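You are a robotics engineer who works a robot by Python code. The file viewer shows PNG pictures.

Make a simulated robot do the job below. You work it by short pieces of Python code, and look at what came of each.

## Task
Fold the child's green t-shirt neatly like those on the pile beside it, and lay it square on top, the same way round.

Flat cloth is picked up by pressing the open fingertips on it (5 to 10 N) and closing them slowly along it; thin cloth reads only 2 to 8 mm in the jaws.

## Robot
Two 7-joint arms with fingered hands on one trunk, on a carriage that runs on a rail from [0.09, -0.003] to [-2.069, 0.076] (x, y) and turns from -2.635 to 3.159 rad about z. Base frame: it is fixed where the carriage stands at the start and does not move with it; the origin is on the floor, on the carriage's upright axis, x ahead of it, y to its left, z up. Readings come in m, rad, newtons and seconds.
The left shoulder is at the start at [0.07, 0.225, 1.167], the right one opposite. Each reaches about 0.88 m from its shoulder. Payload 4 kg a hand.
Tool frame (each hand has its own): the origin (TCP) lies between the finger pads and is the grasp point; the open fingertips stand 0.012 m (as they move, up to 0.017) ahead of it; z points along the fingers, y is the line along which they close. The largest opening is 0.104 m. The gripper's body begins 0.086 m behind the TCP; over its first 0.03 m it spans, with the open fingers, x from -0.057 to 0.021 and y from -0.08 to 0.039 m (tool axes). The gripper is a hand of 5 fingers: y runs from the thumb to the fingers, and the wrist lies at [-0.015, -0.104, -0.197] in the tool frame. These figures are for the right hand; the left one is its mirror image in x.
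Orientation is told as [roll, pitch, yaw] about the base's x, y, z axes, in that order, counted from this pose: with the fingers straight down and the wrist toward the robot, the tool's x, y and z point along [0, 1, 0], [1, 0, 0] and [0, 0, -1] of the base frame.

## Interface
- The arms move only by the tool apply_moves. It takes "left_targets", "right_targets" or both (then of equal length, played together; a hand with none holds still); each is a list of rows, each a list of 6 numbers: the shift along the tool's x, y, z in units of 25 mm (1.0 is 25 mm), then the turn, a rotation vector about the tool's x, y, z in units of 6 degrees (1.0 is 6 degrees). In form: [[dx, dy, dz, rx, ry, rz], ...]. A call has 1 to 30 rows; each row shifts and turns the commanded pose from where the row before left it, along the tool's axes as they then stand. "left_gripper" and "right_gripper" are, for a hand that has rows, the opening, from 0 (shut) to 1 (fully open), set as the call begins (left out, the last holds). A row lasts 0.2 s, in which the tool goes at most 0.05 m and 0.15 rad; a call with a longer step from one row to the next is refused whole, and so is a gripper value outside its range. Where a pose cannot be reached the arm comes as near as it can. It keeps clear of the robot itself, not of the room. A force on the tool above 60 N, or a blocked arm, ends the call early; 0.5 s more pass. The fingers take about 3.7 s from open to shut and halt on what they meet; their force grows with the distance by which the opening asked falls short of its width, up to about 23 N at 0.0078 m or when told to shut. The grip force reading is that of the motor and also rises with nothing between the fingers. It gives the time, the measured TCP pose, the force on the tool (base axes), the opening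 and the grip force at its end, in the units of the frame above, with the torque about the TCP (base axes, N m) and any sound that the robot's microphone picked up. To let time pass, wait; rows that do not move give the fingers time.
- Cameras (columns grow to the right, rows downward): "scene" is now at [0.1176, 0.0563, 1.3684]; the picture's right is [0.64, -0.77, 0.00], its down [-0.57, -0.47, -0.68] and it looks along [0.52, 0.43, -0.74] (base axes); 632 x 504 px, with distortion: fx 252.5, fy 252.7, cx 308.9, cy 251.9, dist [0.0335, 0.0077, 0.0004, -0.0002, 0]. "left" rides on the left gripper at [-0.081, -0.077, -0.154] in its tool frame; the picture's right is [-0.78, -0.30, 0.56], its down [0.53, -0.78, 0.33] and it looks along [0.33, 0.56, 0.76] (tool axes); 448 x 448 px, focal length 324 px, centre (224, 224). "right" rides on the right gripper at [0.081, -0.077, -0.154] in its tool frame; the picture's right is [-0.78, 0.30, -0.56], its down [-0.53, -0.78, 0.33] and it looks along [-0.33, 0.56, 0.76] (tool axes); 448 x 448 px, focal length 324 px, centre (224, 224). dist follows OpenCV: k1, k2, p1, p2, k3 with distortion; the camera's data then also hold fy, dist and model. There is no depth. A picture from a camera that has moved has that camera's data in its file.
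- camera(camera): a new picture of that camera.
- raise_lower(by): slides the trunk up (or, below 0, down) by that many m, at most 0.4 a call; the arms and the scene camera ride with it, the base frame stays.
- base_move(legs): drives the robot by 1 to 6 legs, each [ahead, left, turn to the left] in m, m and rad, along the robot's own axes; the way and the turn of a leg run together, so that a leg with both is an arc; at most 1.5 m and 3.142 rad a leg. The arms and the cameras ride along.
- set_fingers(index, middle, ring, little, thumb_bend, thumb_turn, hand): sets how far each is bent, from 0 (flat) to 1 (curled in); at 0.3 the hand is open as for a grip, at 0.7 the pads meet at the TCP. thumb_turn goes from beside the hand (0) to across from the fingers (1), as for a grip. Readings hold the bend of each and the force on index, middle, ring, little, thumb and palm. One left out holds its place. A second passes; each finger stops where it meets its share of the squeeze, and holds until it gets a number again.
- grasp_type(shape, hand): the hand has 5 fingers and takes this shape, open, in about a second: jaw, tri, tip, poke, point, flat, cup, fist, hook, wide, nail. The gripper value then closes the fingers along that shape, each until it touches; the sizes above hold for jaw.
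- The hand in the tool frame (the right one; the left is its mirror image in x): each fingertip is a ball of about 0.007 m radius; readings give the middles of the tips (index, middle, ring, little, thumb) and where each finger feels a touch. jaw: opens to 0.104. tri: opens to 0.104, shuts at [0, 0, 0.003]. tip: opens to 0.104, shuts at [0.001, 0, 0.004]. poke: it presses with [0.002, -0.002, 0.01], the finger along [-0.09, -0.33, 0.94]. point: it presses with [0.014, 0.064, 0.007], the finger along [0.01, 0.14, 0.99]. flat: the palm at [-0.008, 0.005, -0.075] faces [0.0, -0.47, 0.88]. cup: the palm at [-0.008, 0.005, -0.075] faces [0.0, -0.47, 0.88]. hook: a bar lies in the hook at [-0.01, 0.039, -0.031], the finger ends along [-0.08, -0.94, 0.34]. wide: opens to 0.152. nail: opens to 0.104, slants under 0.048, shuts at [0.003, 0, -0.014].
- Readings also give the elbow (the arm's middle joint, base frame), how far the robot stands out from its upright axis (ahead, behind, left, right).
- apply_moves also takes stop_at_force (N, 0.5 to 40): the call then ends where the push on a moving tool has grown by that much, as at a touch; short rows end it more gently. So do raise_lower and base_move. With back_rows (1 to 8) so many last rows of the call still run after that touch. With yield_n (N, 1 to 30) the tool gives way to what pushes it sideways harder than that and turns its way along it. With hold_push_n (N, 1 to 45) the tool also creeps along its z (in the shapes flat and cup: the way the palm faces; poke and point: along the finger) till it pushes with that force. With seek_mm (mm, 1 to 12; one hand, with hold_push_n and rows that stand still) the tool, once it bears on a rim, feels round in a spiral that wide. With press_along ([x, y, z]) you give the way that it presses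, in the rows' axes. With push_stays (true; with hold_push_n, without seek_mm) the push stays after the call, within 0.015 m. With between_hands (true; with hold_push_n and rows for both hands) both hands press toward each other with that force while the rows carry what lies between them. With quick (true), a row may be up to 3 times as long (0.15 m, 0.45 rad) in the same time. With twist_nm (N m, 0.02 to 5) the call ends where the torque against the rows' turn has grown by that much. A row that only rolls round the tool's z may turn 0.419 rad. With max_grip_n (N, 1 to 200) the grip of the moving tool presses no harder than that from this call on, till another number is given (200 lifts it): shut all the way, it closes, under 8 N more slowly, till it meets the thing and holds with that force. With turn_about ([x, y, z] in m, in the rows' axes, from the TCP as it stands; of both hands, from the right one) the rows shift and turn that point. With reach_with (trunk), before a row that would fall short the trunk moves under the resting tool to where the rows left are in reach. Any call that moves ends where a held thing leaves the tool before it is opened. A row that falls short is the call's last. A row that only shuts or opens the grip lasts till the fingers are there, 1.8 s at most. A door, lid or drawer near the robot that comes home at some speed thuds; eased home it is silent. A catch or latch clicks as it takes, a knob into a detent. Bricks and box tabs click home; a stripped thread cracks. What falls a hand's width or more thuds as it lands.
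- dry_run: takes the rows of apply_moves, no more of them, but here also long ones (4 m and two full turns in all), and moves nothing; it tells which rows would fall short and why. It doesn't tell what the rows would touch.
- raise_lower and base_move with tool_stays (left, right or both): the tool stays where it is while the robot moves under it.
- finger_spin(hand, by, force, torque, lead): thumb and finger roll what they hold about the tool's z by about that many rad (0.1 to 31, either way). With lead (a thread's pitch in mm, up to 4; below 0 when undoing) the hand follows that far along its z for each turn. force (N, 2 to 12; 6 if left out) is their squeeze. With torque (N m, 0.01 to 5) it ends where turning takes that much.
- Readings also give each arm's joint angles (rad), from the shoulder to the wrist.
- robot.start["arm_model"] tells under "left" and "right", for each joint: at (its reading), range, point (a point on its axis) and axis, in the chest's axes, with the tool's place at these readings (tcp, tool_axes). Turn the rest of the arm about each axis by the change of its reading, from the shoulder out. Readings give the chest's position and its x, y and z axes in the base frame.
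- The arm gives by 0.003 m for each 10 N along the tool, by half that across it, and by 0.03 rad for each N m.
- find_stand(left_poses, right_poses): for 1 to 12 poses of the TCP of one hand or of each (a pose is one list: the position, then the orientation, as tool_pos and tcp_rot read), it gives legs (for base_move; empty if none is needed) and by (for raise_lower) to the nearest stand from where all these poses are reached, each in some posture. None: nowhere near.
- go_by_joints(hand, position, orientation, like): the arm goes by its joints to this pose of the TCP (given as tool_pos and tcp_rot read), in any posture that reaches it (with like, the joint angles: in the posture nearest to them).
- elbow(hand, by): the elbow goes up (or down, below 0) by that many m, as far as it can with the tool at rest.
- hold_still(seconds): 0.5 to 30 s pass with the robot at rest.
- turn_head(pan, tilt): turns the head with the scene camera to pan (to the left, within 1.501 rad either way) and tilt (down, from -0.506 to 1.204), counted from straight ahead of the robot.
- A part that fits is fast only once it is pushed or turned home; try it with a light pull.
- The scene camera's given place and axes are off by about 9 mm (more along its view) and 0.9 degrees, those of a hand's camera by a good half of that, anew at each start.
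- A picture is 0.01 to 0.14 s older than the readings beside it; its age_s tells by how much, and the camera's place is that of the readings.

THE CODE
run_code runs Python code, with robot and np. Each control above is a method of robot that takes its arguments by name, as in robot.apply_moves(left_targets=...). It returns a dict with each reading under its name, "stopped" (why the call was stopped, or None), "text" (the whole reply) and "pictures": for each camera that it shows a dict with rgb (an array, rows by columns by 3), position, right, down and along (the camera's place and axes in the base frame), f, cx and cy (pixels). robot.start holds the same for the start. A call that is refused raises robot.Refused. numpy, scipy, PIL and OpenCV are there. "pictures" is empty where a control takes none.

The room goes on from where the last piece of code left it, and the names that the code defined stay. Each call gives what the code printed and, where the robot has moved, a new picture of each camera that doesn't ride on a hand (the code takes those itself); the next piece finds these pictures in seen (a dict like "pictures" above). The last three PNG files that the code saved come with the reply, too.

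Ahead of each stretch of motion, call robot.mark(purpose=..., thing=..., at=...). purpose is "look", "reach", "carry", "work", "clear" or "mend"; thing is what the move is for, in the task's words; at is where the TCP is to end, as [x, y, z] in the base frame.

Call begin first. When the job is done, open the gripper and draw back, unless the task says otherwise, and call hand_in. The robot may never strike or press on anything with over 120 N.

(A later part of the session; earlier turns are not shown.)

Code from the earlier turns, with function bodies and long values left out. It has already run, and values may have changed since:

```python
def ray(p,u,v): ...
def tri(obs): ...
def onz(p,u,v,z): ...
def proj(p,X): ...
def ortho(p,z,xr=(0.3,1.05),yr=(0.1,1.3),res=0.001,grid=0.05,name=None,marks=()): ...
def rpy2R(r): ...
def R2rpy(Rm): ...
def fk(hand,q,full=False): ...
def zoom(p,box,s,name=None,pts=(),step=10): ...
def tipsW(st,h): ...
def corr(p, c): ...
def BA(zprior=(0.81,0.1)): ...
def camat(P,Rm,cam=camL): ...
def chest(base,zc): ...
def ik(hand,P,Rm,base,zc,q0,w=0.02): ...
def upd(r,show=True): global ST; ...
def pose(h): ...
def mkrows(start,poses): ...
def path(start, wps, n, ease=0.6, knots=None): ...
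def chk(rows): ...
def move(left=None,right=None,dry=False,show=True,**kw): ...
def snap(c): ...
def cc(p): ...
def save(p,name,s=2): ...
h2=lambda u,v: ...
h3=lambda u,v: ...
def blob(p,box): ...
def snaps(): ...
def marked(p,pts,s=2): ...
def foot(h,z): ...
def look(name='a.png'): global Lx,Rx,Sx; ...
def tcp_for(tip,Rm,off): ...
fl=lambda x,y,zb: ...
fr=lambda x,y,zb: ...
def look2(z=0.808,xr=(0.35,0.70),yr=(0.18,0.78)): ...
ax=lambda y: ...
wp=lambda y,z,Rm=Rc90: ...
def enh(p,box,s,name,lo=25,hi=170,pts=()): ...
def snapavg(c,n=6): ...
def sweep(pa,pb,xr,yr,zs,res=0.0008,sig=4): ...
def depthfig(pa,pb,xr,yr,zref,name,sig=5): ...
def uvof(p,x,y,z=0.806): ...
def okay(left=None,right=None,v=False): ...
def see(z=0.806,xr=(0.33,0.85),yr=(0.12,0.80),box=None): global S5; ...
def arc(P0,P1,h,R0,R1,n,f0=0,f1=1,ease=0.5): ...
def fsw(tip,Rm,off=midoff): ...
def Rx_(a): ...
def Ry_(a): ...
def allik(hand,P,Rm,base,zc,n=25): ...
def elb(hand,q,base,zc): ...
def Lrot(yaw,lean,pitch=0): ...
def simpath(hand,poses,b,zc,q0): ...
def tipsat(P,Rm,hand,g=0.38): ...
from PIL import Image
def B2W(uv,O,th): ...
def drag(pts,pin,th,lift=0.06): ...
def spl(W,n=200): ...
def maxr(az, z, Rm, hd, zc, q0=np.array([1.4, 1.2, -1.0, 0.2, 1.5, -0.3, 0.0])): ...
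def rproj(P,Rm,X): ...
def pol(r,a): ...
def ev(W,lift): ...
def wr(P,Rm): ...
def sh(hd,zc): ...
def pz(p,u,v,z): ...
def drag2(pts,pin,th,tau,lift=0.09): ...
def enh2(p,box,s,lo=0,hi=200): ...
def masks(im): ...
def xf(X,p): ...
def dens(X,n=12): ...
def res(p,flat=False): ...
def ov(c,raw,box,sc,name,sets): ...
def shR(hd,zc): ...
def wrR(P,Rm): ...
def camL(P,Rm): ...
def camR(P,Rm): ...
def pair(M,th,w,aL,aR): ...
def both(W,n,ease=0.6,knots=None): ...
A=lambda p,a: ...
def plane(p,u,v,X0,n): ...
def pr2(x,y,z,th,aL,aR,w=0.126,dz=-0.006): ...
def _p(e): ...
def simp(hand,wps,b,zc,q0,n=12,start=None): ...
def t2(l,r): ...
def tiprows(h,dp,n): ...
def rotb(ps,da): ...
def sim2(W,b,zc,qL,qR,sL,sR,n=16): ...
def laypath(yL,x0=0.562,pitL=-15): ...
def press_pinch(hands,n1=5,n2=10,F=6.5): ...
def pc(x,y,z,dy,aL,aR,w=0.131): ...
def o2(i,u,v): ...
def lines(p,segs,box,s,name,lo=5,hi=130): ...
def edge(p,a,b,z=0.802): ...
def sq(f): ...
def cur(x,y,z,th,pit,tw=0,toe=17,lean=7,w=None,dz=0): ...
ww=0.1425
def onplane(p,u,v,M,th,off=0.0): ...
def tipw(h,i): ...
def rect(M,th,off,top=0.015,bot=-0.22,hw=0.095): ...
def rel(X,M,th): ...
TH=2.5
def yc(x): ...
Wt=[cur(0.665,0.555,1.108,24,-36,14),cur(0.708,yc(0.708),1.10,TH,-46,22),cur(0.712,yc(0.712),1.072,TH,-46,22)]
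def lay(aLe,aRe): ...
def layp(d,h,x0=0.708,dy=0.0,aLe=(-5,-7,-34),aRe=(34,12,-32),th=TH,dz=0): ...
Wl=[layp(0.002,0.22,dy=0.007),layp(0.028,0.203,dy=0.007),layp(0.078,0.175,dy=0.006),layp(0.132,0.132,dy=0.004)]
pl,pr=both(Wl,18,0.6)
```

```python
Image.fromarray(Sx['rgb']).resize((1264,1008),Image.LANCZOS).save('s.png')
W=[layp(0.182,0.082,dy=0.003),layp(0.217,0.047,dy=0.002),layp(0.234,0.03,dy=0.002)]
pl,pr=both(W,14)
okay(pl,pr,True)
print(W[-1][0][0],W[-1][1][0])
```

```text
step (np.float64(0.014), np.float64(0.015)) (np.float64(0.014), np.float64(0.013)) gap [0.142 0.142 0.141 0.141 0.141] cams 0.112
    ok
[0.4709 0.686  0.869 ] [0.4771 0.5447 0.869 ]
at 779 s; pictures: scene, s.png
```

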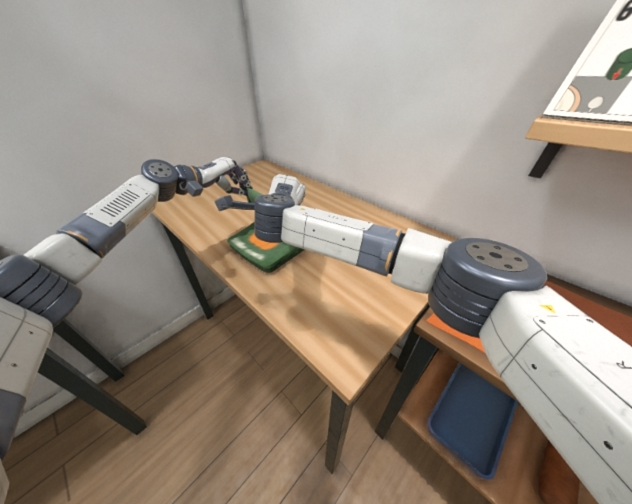

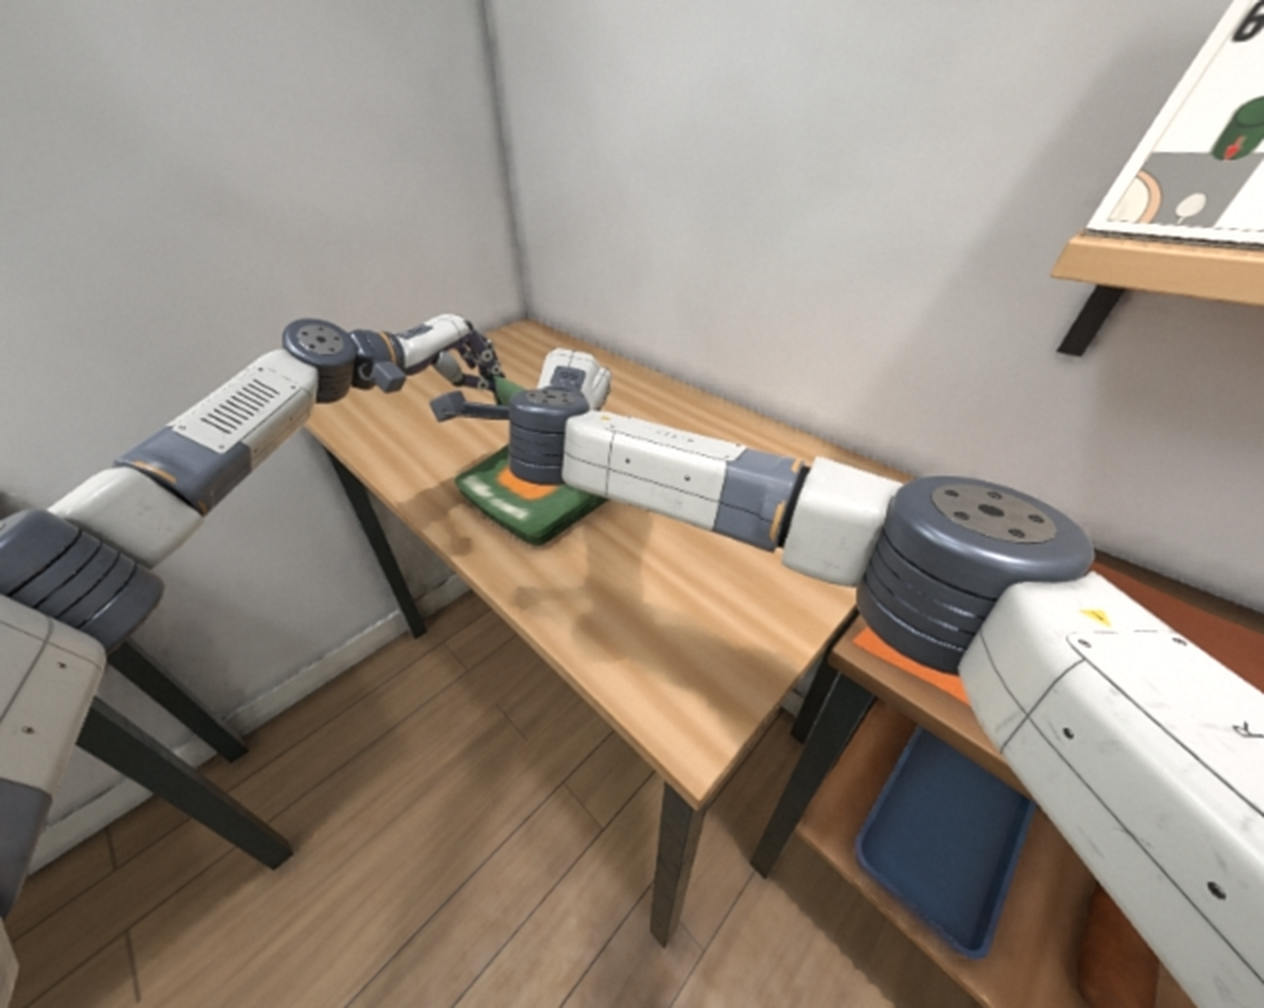

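```python
robot.mark(purpose='carry',thing='the folded green t-shirt onto the pile',at=[0.474,0.615,0.869])
r=move(left=pl,right=pr)
look()
Image.fromarray(Sx['rgb']).resize((1264,1008),Image.LANCZOS).save('s.png')
```

```text
t 782.6 stopped: None base [0.088, -0.0025, 0.551] chest [0.0897, -0.0034, 1.1037]
  left [0.4697, 0.6856, 0.8698] [-0.148, -0.586, 0.002] F [0.5, -0.4, 1.1] w 0.0 g 23.2 ff [0.0, 0.0, 0.1, 0.0, 0.0, 0.0] q [0.89, 1.028, -0.866, 1.147, 2.344, -0.714, -1.117]
  right [0.4772, 0.5446, 0.8703] [0.237, -0.545, 0.463] F [-0.6, 0.9, 0.3] w 0.0 g 23.3 ff [0.0, 0.0, 0.0, 0.0, 0.0, 0.0] q [1.269, -0.328, -1.62, 1.108, 0.072, -1.33, 1.785]
  >> left joints allow a turn about the tool's z of: [0.873, -0.349]
  >> right joints allow a turn about the tool's z of: [0.0, -1.571]
at 784 s; pictures: scene, a.png, s.png
```

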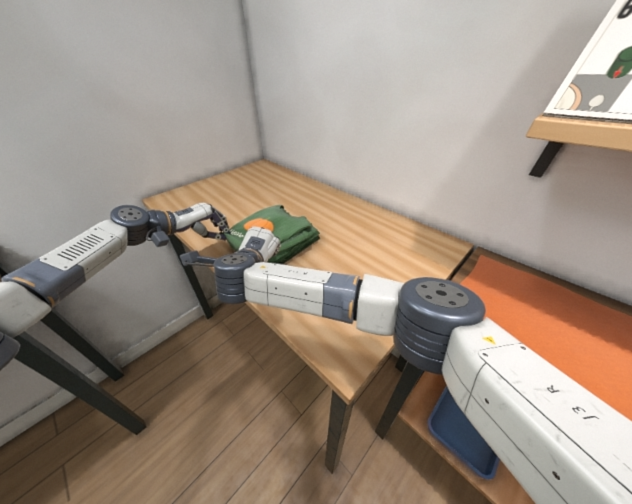

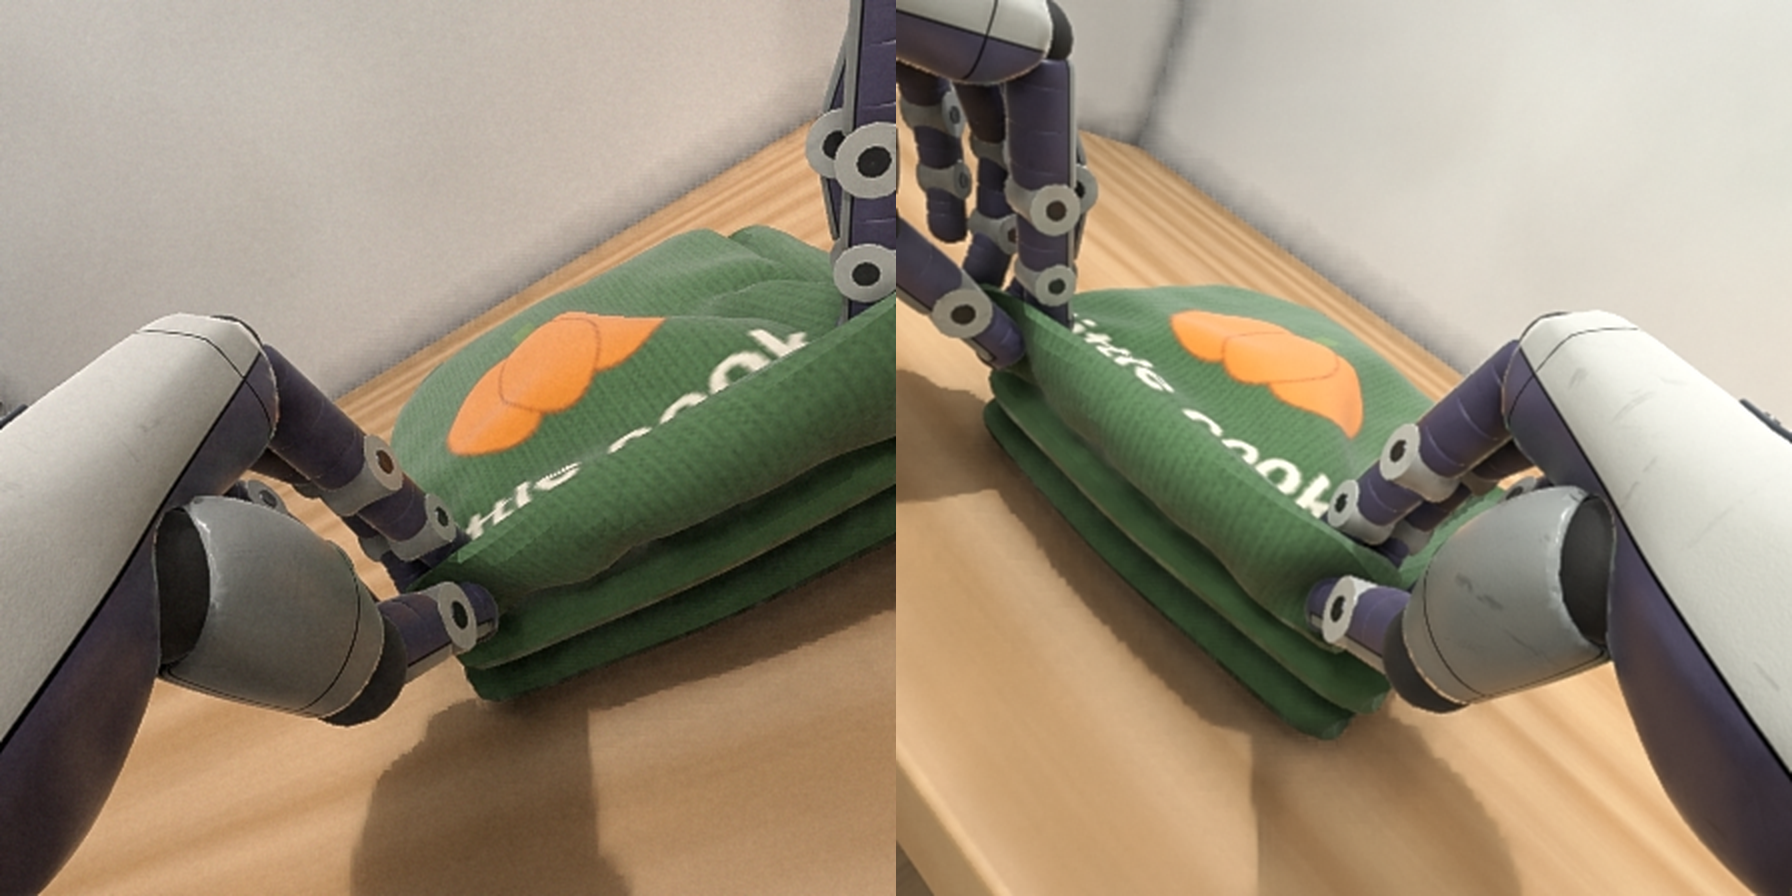

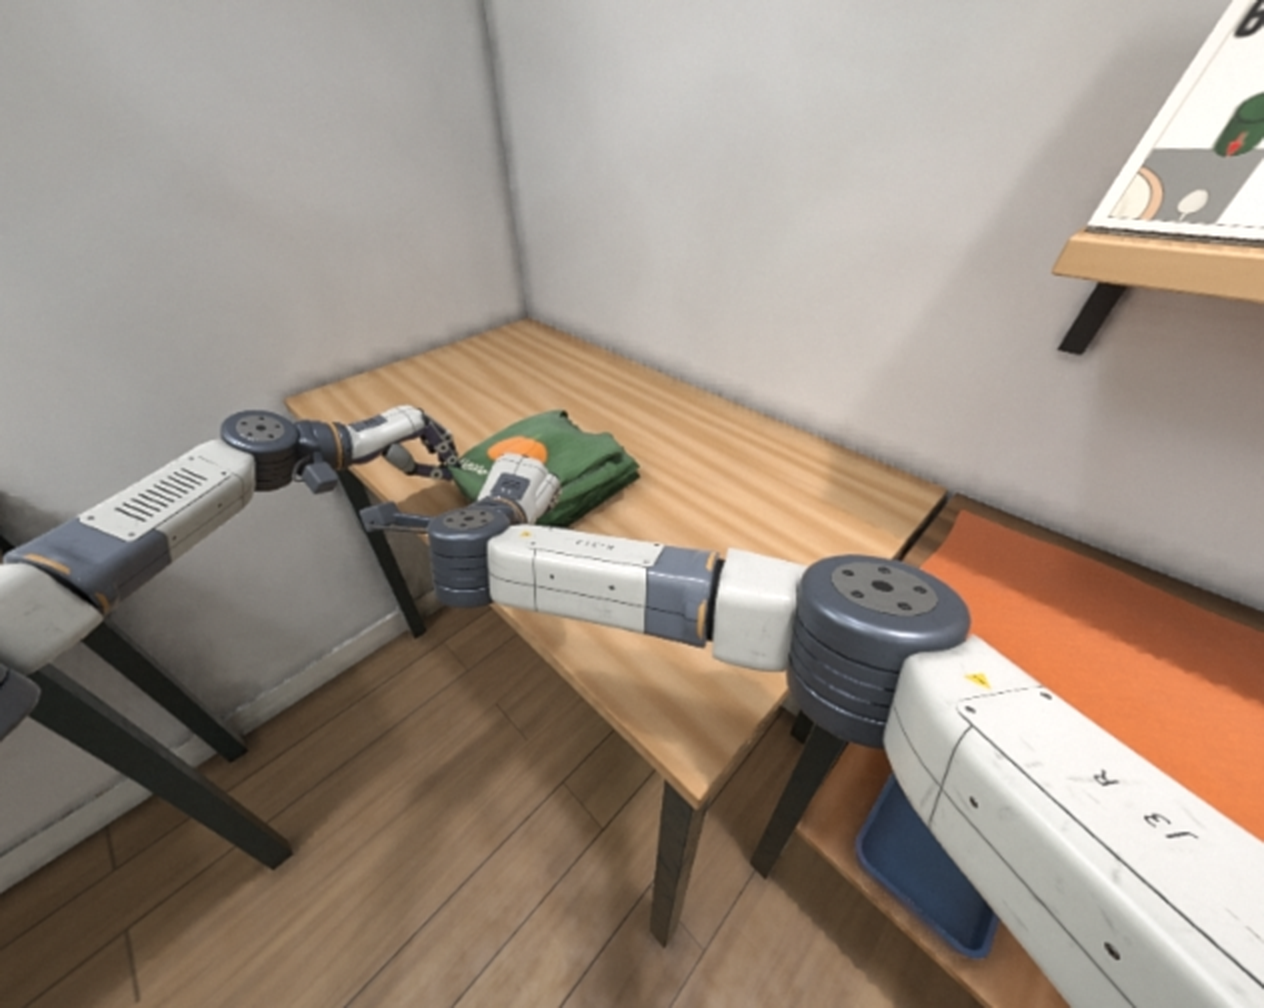

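```python
im=Sx['rgb'][190:290,210:340]
Image.fromarray(im).resize((1300,1000),Image.BICUBIC).save('z.png')
ortho(Sx,0.86,xr=(0.4,0.8),yr=(0.42,0.82),res=0.0005,name='o.png')
print(t2((558,313),(1205,312)), t2((448,445),(1172,318)), t2((662,318),(1355,435)))
```

```text
(array([0.4792, 0.6229, 0.9124]), [np.float64(0.004145487490923299), np.float64(0.004145487490923335)]) (array([0.5454, 0.6828, 0.8709]), [np.float64(0.0027126625806733356), np.float64(0.002712662580673283)]) (array([0.5625, 0.5883, 0.8691]), [np.float64(0.00019622993544937974), np.float64(0.00019622993544935886)])
at 784 s; pictures: z.png, o.png
```

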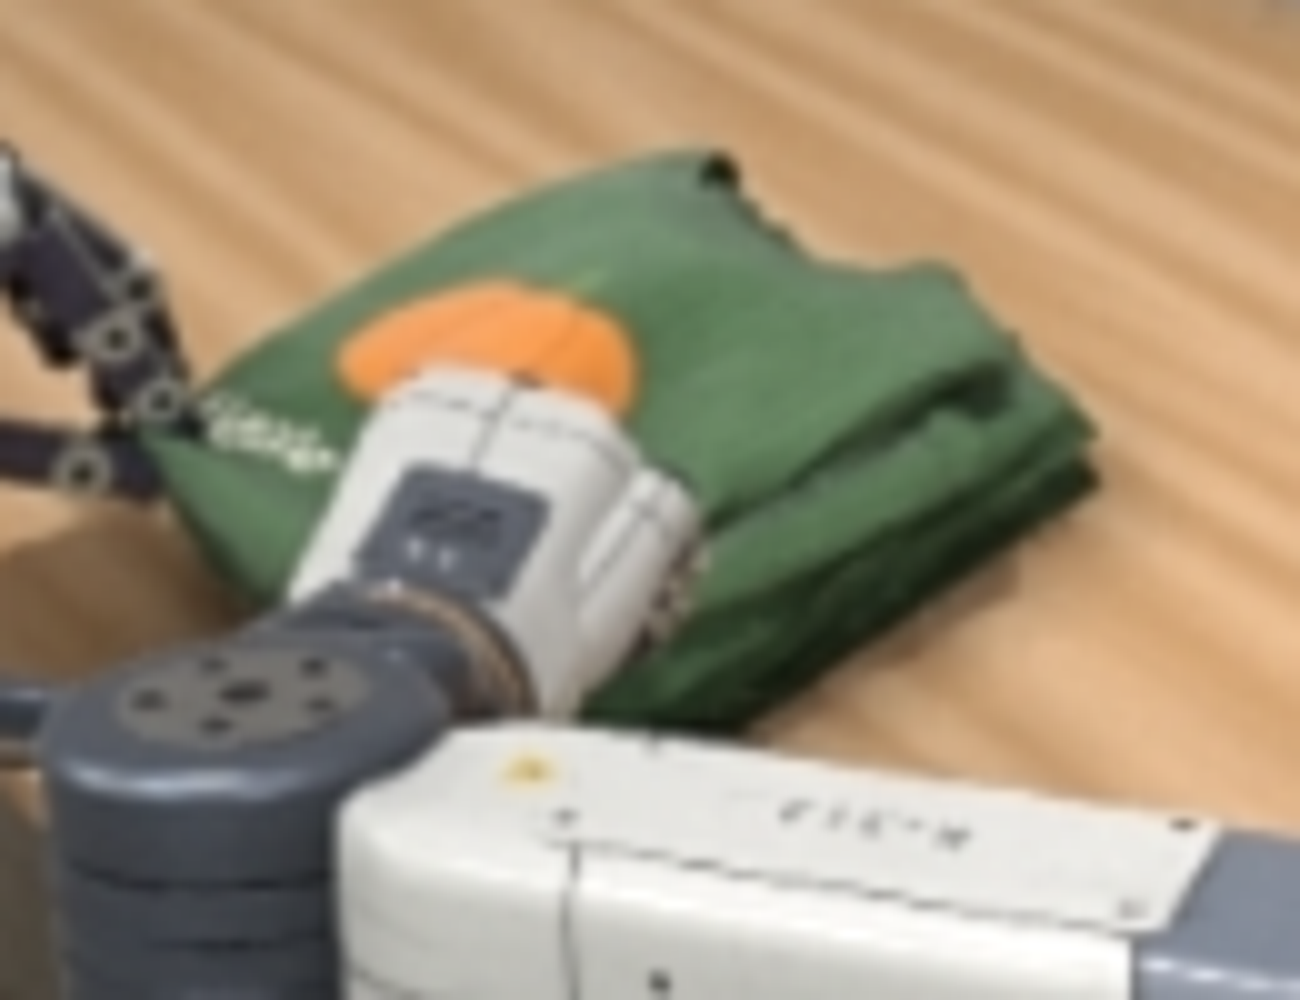

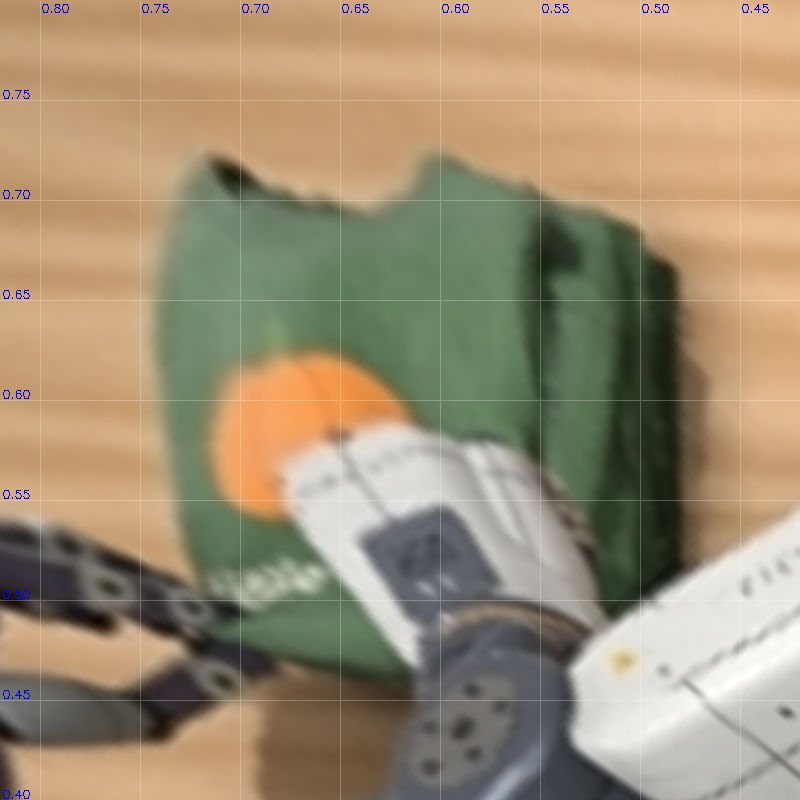

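```python
def epi(pa,u,v,pb,zs):
    return [(round(z,3),np.round(pz(pa,u,v,z)[:2],3).tolist(),np.round(2*proj(pb,pz(pa,u,v,z)),0).tolist()) for z in zs]
for nm,(u,v) in dict(lneck=(281.5,205.5),rneck=(303.5,216.6),rsh=(311,226),pumpL=(243.5,225.5),stem=(269,218)).items():
    print(nm,epi(Sx,u,v,Lx,[0.85,0.86,0.87,0.88,0.89]))
a=np.asarray(Image.fromarray(Lx['rgb'][90:260,180:448]).resize((268*5,170*5),Image.BICUBIC))
b=np.asarray(Image.fromarray(Rx['rgb'][120:290,40:308]).resize((268*5,170*5),Image.BICUBIC))
Image.fromarray(np.vstack([a,b])).save('z.png')
```

```text
lneck [(0.85, [0.729, 0.724], [415.0, 387.0]), (0.86, [0.717, 0.71], [423.0, 370.0]), (0.87, [0.706, 0.696], [432.0, 352.0]), (0.88, [0.695, 0.683], [442.0, 332.0]), (0.89, [0.683, 0.669], [453.0, 310.0])]
rneck [(0.85, [0.73, 0.612], [561.0, 300.0]), (0.86, [0.718, 0.601], [573.0, 280.0]), (0.87, [0.707, 0.59], [585.0, 259.0]), (0.88, [0.696, 0.578], [599.0, 236.0]), (0.89, [0.684, 0.567], [614.0, 210.0])]
rsh [(0.85, [0.706, 0.554], [655.0, 256.0]), (0.86, [0.695, 0.544], [670.0, 234.0]), (0.87, [0.684, 0.534], [686.0, 210.0]), (0.88, [0.673, 0.524], [704.0, 183.0]), (0.89, [0.662, 0.514], [723.0, 154.0])]
pumpL [(0.85, [0.556, 0.717], [411.0, 514.0]), (0.86, [0.548, 0.703], [424.0, 491.0]), (0.87, [0.541, 0.69], [439.0, 466.0]), (0.88, [0.533, 0.676], [455.0, 437.0]), (0.89, [0.526, 0.663], [473.0, 405.0])]
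stem [(0.85, [0.642, 0.691], [457.0, 411.0]), (0.86, [0.633, 0.678], [469.0, 391.0]), (0.87, [0.624, 0.665], [481.0, 368.0]), (0.88, [0.614, 0.653], [495.0, 343.0]), (0.89, [0.605, 0.64], [510.0, 316.0])]
at 784 s; pictures: z.png
```

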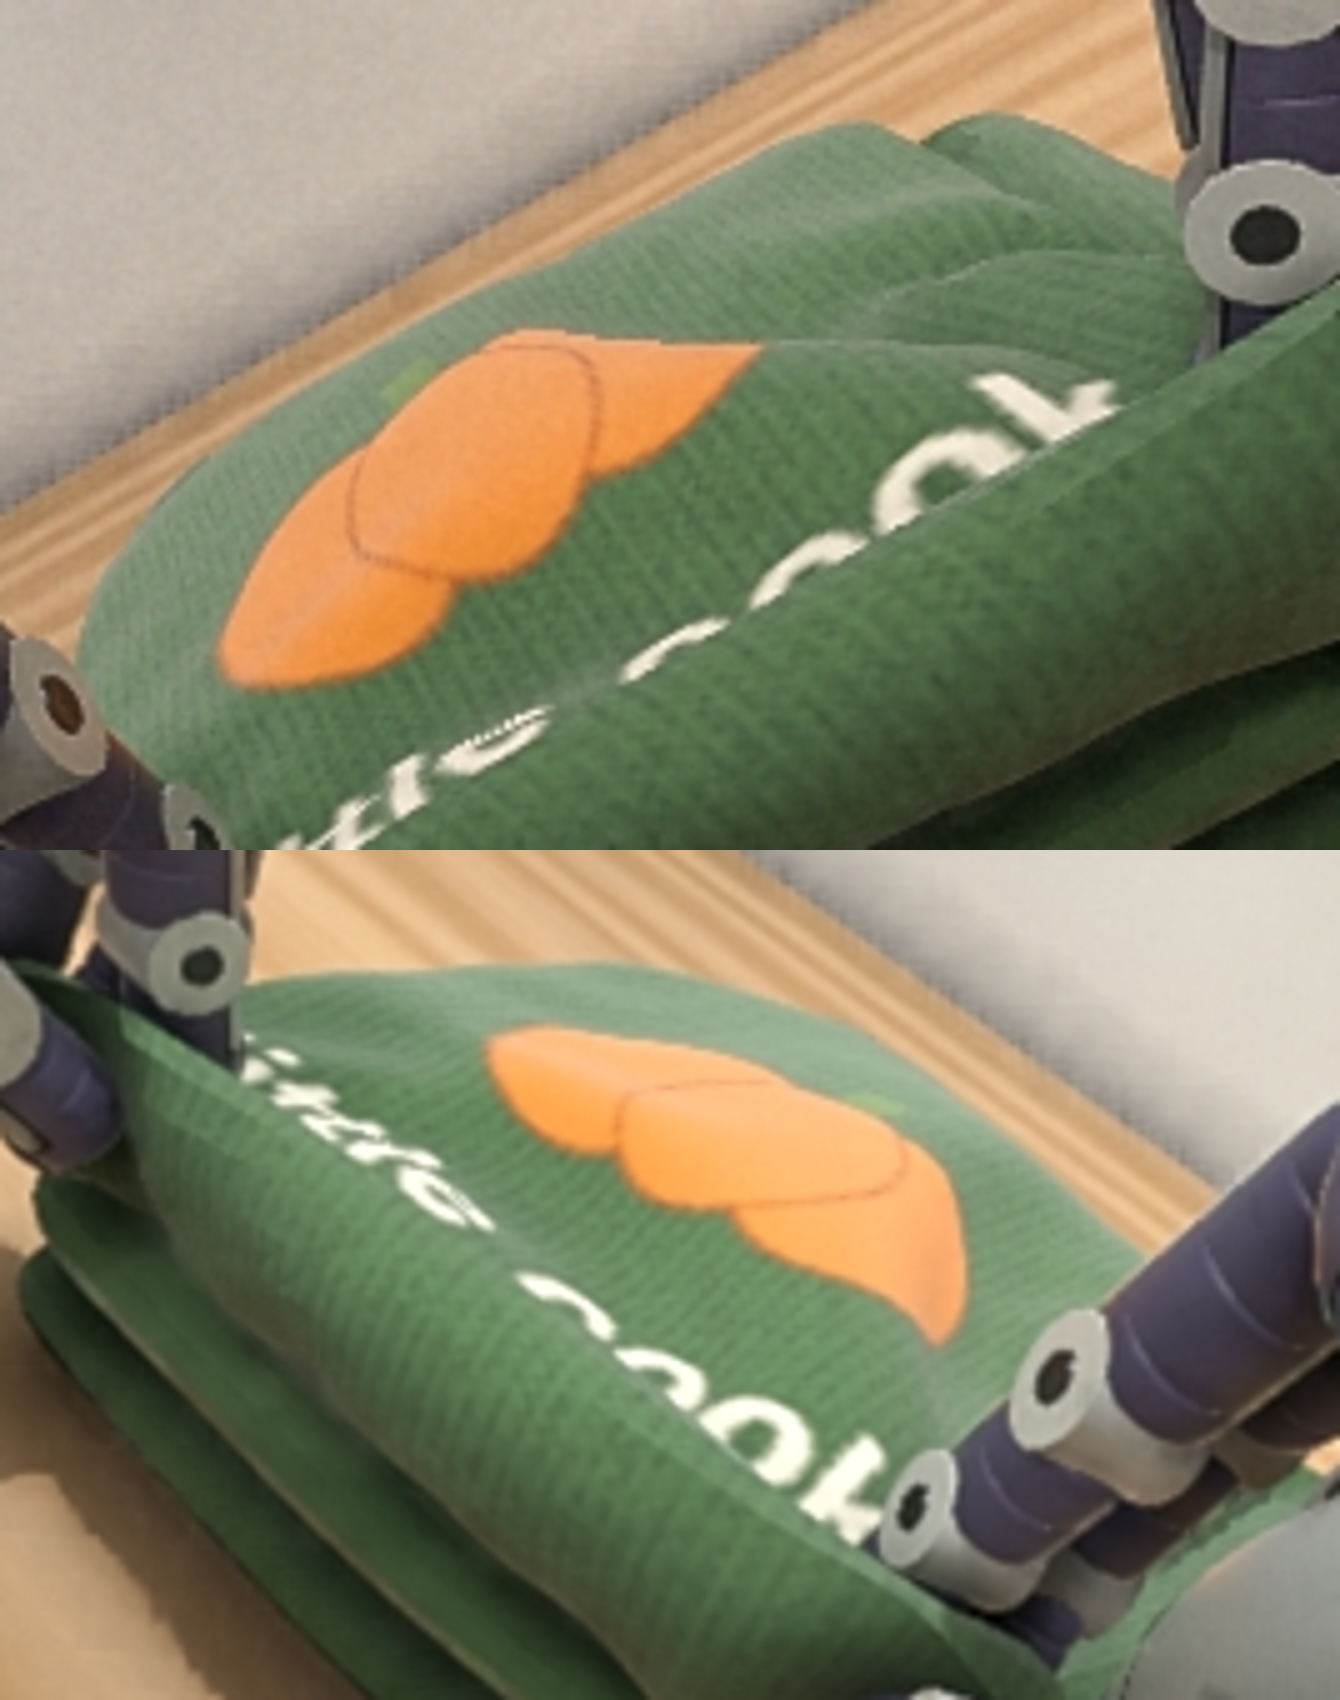

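```python
print(tri([(Lx,261.6,166),(Rx,215,170.6)]))
PL,RL=pose('left');PR,RR=pose('right')
W1=[((PL+[-0.008,0,0.005],RL),(PR+[-0.008,0,0.005],RR))]
pl1,pr1=both(W1,6,0.0)
okay(pl1,pr1,True)
for aL,pL,aR,pR in [((5,-7,-10),(0.45,0.72,0.99),(38,12,-15),(0.45,0.49,0.99)),((5,-7,-5),(0.47,0.72,0.99),(40,12,-20),(0.46,0.48,0.99))]:
    W2=[((PL+[-0.022,0,0.035],RL),(PR+[-0.022,-0.008,0.035],RR)),(A(pL,aL),A(pR,aR))]
    pl2,pr2=both(W2,12)
    okay(pl2,pr2,True)
```

```text
(array([0.6034, 0.6382, 0.8812]), [np.float64(0.00025154285920514616), np.float64(0.00025154285920530006)])
step (np.float64(0.0016), np.float64(0.0)) (np.float64(0.0016), np.float64(0.0)) gap [0.141 0.141] cams 0.114
    ok
step (np.float64(0.0148), np.float64(0.072)) (np.float64(0.0155), np.float64(0.054)) gap [0.142 0.147 0.17  0.211] cams 0.115
    ok
step (np.float64(0.015), np.float64(0.085)) (np.float64(0.0163), np.float64(0.043)) gap [0.142 0.147 0.172 0.218] cams 0.115
    ok
at 787 s; pictures: scene
```

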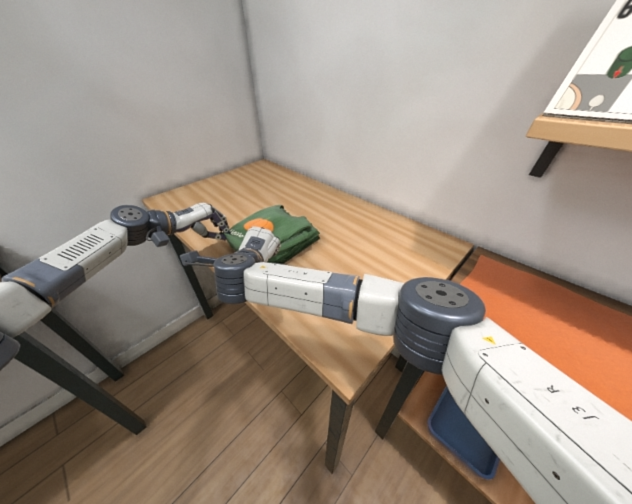

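```python
robot.mark(purpose='clear',thing='the folded green t-shirt on the pile',at=[0.46,0.60,0.99])
r=move(left=pl1,right=pr1,left_gripper=0.28,right_gripper=0.28)
look()
```

```text
t 788.9 stopped: None base [0.088, -0.0025, 0.551] chest [0.0896, -0.0033, 1.1037]
  left [0.4617, 0.6859, 0.8743] [-0.148, -0.585, 0.002] F [-0.3, 0.4, 0.0] w 0.0296 g 0.0 ff [0.1, 0.0, 0.0, 0.0, 0.0, 0.1] q [0.88, 1.052, -0.859, 1.173, 2.347, -0.716, -1.107]
  right [0.4694, 0.5443, 0.8754] [0.239, -0.543, 0.463] F [-1.1, -0.2, -0.1] w 0.0306 g 0.0 ff [0.0, 0.1, 0.1, 0.0, 0.0, 0.0] q [1.271, -0.337, -1.613, 1.122, 0.073, -1.353, 1.78]
  >> left joints allow a turn about the tool's z of: [0.873, -0.349]
  >> right joints allow a turn about the tool's z of: [0.0, -1.571]
at 789 s; pictures: scene, a.png
```

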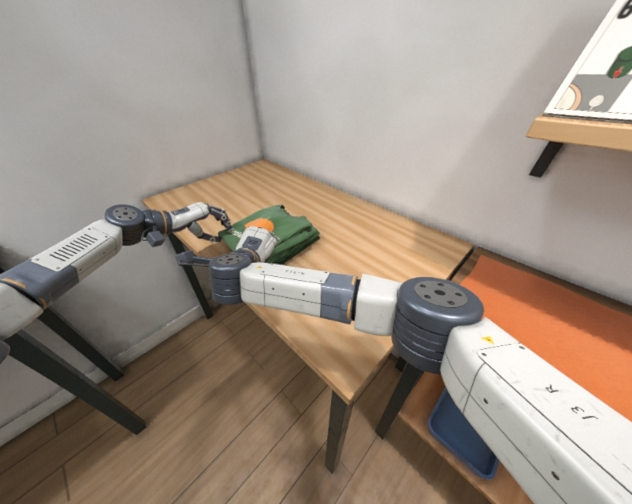

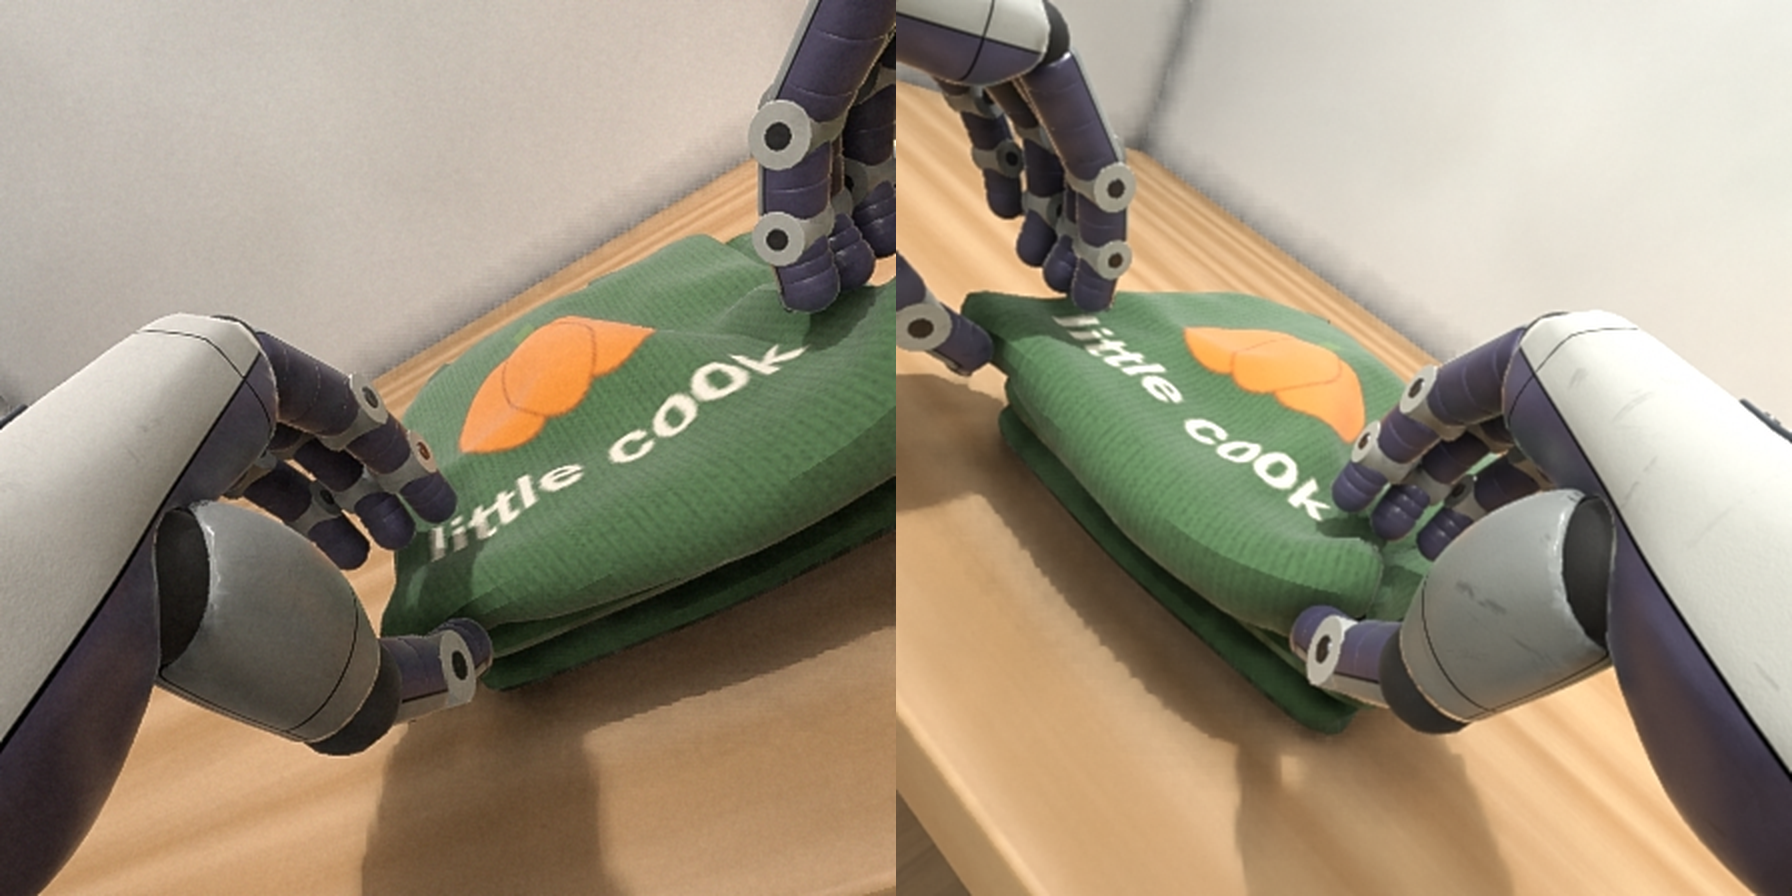

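```python
PL,RL=pose('left');PR,RR=pose('right')
W2=[((PL+[-0.025,0,0.004],RL),(PR+[-0.022,-0.012,0.004],RR)),(A((0.42,0.70,0.93),(0,-7,-22)),A((0.425,0.505,0.93),(38,12,-26))),(A((0.47,0.72,1.0),(5,-7,-5)),A((0.46,0.48,1.0),(40,12,-20)))]
pl2,pr2=both(W2,14)
if okay(pl2,pr2,True):
    r=move(left=pl2,right=pr2)
    look()
```

```text
step (np.float64(0.0182), np.float64(0.059)) (np.float64(0.0194), np.float64(0.039)) gap [0.144 0.159 0.194 0.221 0.237] cams 0.118
    ok
t 792.2 stopped: None base [0.088, -0.0026, 0.551] chest [0.0893, -0.0036, 1.1044]
  left [0.4702, 0.7199, 1.0005] [-0.12, -0.091, 0.096] F [-0.4, 0.5, 0.5] w 0.0296 g 0.0 ff [0.0, 0.0, 0.0, 0.0, 0.0, 0.0] q [1.532, 0.866, -1.161, 0.871, 1.74, -1.239, -0.475]
  right [0.4592, 0.4795, 1.0006] [0.223, -0.346, 0.627] F [-1.1, 0.1, 0.2] w 0.0304 g 0.0 ff [0.1, 0.0, 0.0, 0.0, 0.1, 0.1] q [1.627, -0.091, -1.513, 1.522, 0.634, -1.401, 1.646]
  >> left joints allow a turn about the tool's z of: [0.349, -2.269]
  >> right joints allow a turn about the tool's z of: [0.873, -1.222]
at 792 s; pictures: scene, a.png
```

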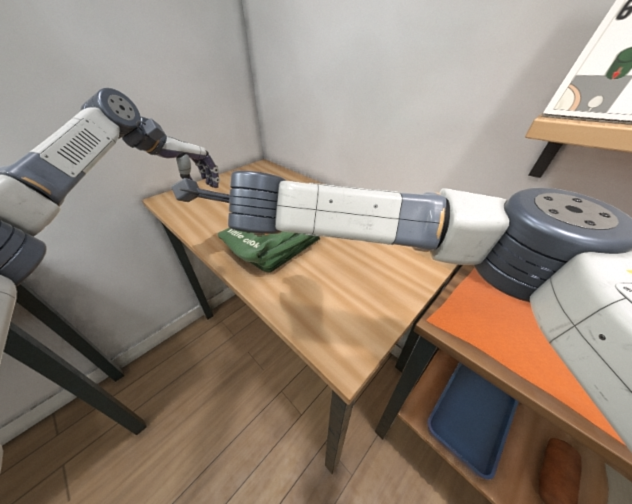

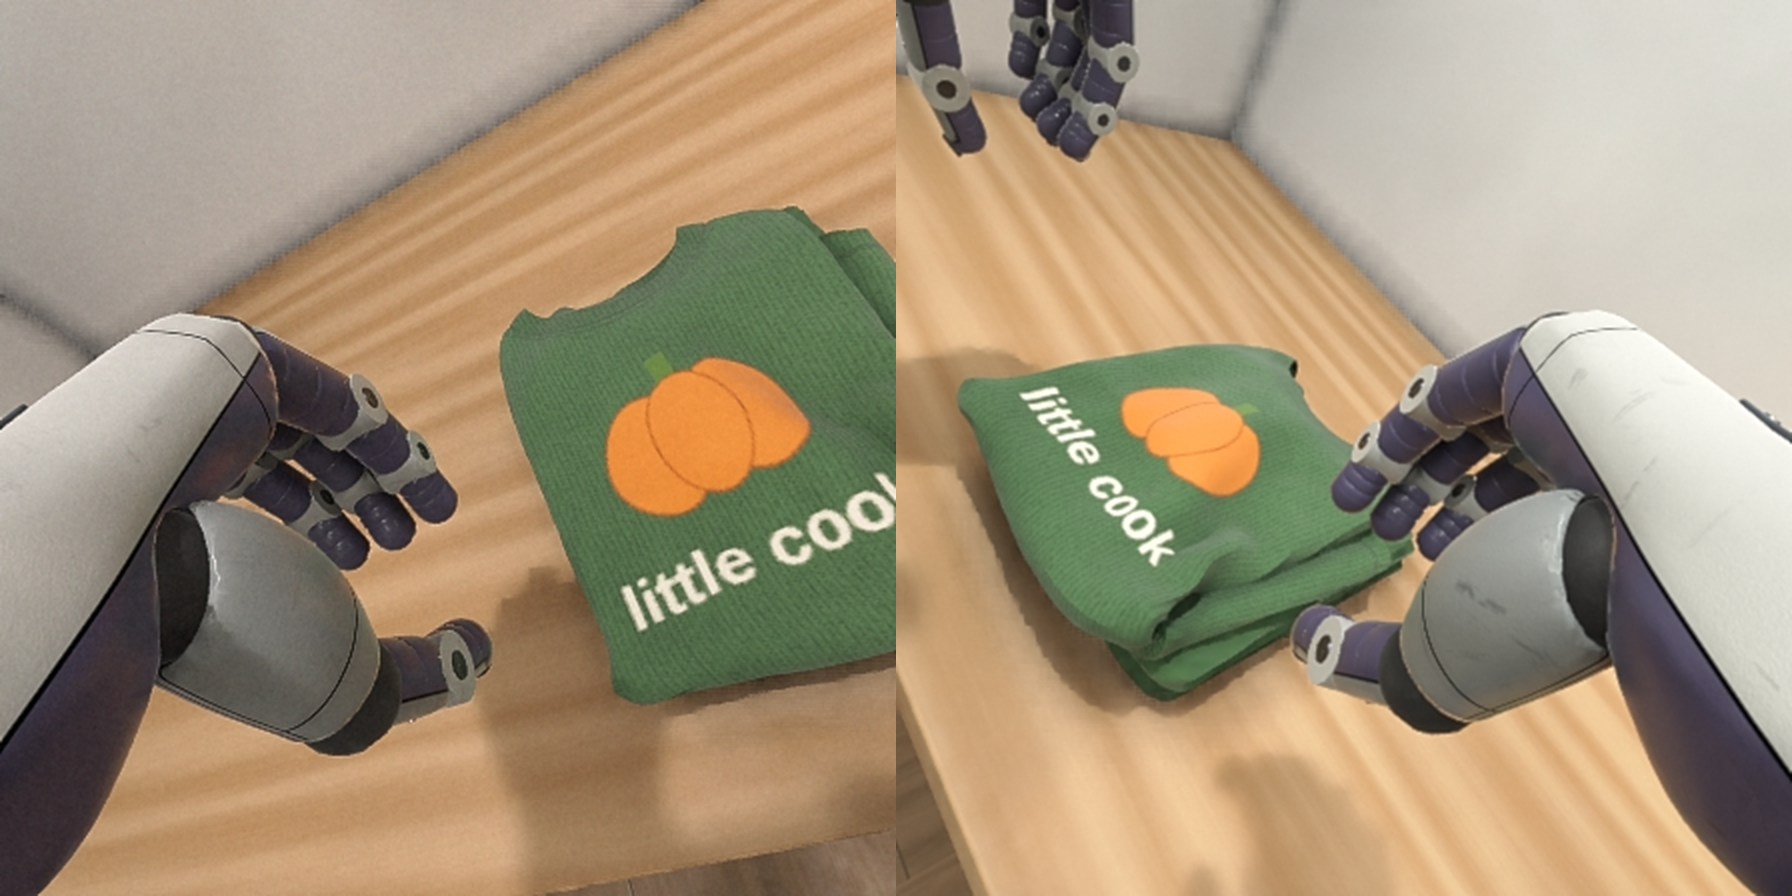

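```python
for nm,(l,r) in dict(stem=((654,356),(1251,408)),pb=((720,491),(1152,453)),l=((640,628),(1024,391)),lt=((625,588),(1056,391)),lneck=((523,311),(1293,362)),nl=((622,695),(962,392))).items():
    X,e=t2(l,r);print(nm,np.round(X,3),np.round(e,4))
for nm,(u,v) in dict(rneck=(680,228),rsh=(795,208),hem=(860,230),lsh=(501,345),le=(560,545),nl=(615,685),fe=(800,673)).items():
    print(nm,[np.round(pz(Lx,u/2,v/2,z)[:2],3).tolist() for z in(0.85,0.86,0.87)])
for nm,(u,v) in dict(nr=(1160,655),nr_t=(1150,630),re1=(1240,582),re2=(1340,535),hem=(1405,540),pileNR=(1165,700),pileFR=(1400,565)).items():
    print(nm,[np.round(pz(Rx,(u-896)/2,v/2,z)[:2],3).tolist() for z in(0.805,0.83,0.85,0.86,0.87)])
o1=ortho(Lx,0.865,xr=(0.4,0.78),yr=(0.46,0.78),res=0.0005);o2=ortho(Rx,0.86,xr=(0.4,0.78),yr=(0.46,0.78),res=0.0005)
Image.fromarray(np.hstack([o1,o2])).save('o.png')
Image.fromarray(Rx['rgb'][150:370,10:290]).resize((1400,1100),Image.BICUBIC).save('z.png')
```

```text
stem [0.603 0.638 0.882] [0.0009 0.0009]
pb [0.533 0.638 0.86 ] [0.0034 0.0034]
l [0.482 0.694 0.869] [0.0034 0.0034]
lt [0.503 0.695 0.863] [0.0026 0.0026]
lneck [0.708 0.697 0.854] [0.0011 0.0011]
nl [0.461 0.714 0.853] [0.0025 0.0025]
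rneck [[0.709, 0.589], [0.699, 0.591], [0.688, 0.593]]
rsh [[0.679, 0.533], [0.669, 0.537], [0.66, 0.54]]
hem [[0.643, 0.517], [0.634, 0.521], [0.626, 0.525]]
lsh [[0.692, 0.719], [0.682, 0.717], [0.672, 0.715]]
le [[0.54, 0.722], [0.535, 0.72], [0.53, 0.717]]
nl [[0.464, 0.717], [0.462, 0.715], [0.459, 0.713]]
fe [[0.446, 0.643], [0.444, 0.643], [0.442, 0.644]]
nr [[0.503, 0.544], [0.489, 0.536], [0.479, 0.53], [0.474, 0.527], [0.468, 0.524]]
nr_t [[0.506, 0.56], [0.492, 0.551], [0.481, 0.543], [0.476, 0.54], [0.471, 0.536]]
re1 [[0.574, 0.563], [0.556, 0.553], [0.541, 0.546], [0.533, 0.542], [0.526, 0.538]]
re2 [[0.673, 0.562], [0.647, 0.553], [0.626, 0.545], [0.615, 0.542], [0.605, 0.538]]
hem [[0.727, 0.535], [0.697, 0.527], [0.673, 0.522], [0.66, 0.519], [0.648, 0.516]]
pileNR [[0.492, 0.521], [0.479, 0.515], [0.469, 0.51], [0.464, 0.508], [0.459, 0.505]]
pileFR [[0.703, 0.519], [0.674, 0.513], [0.652, 0.509], [0.64, 0.506], [0.629, 0.504]]
at 792 s; pictures: o.png, z.png
```

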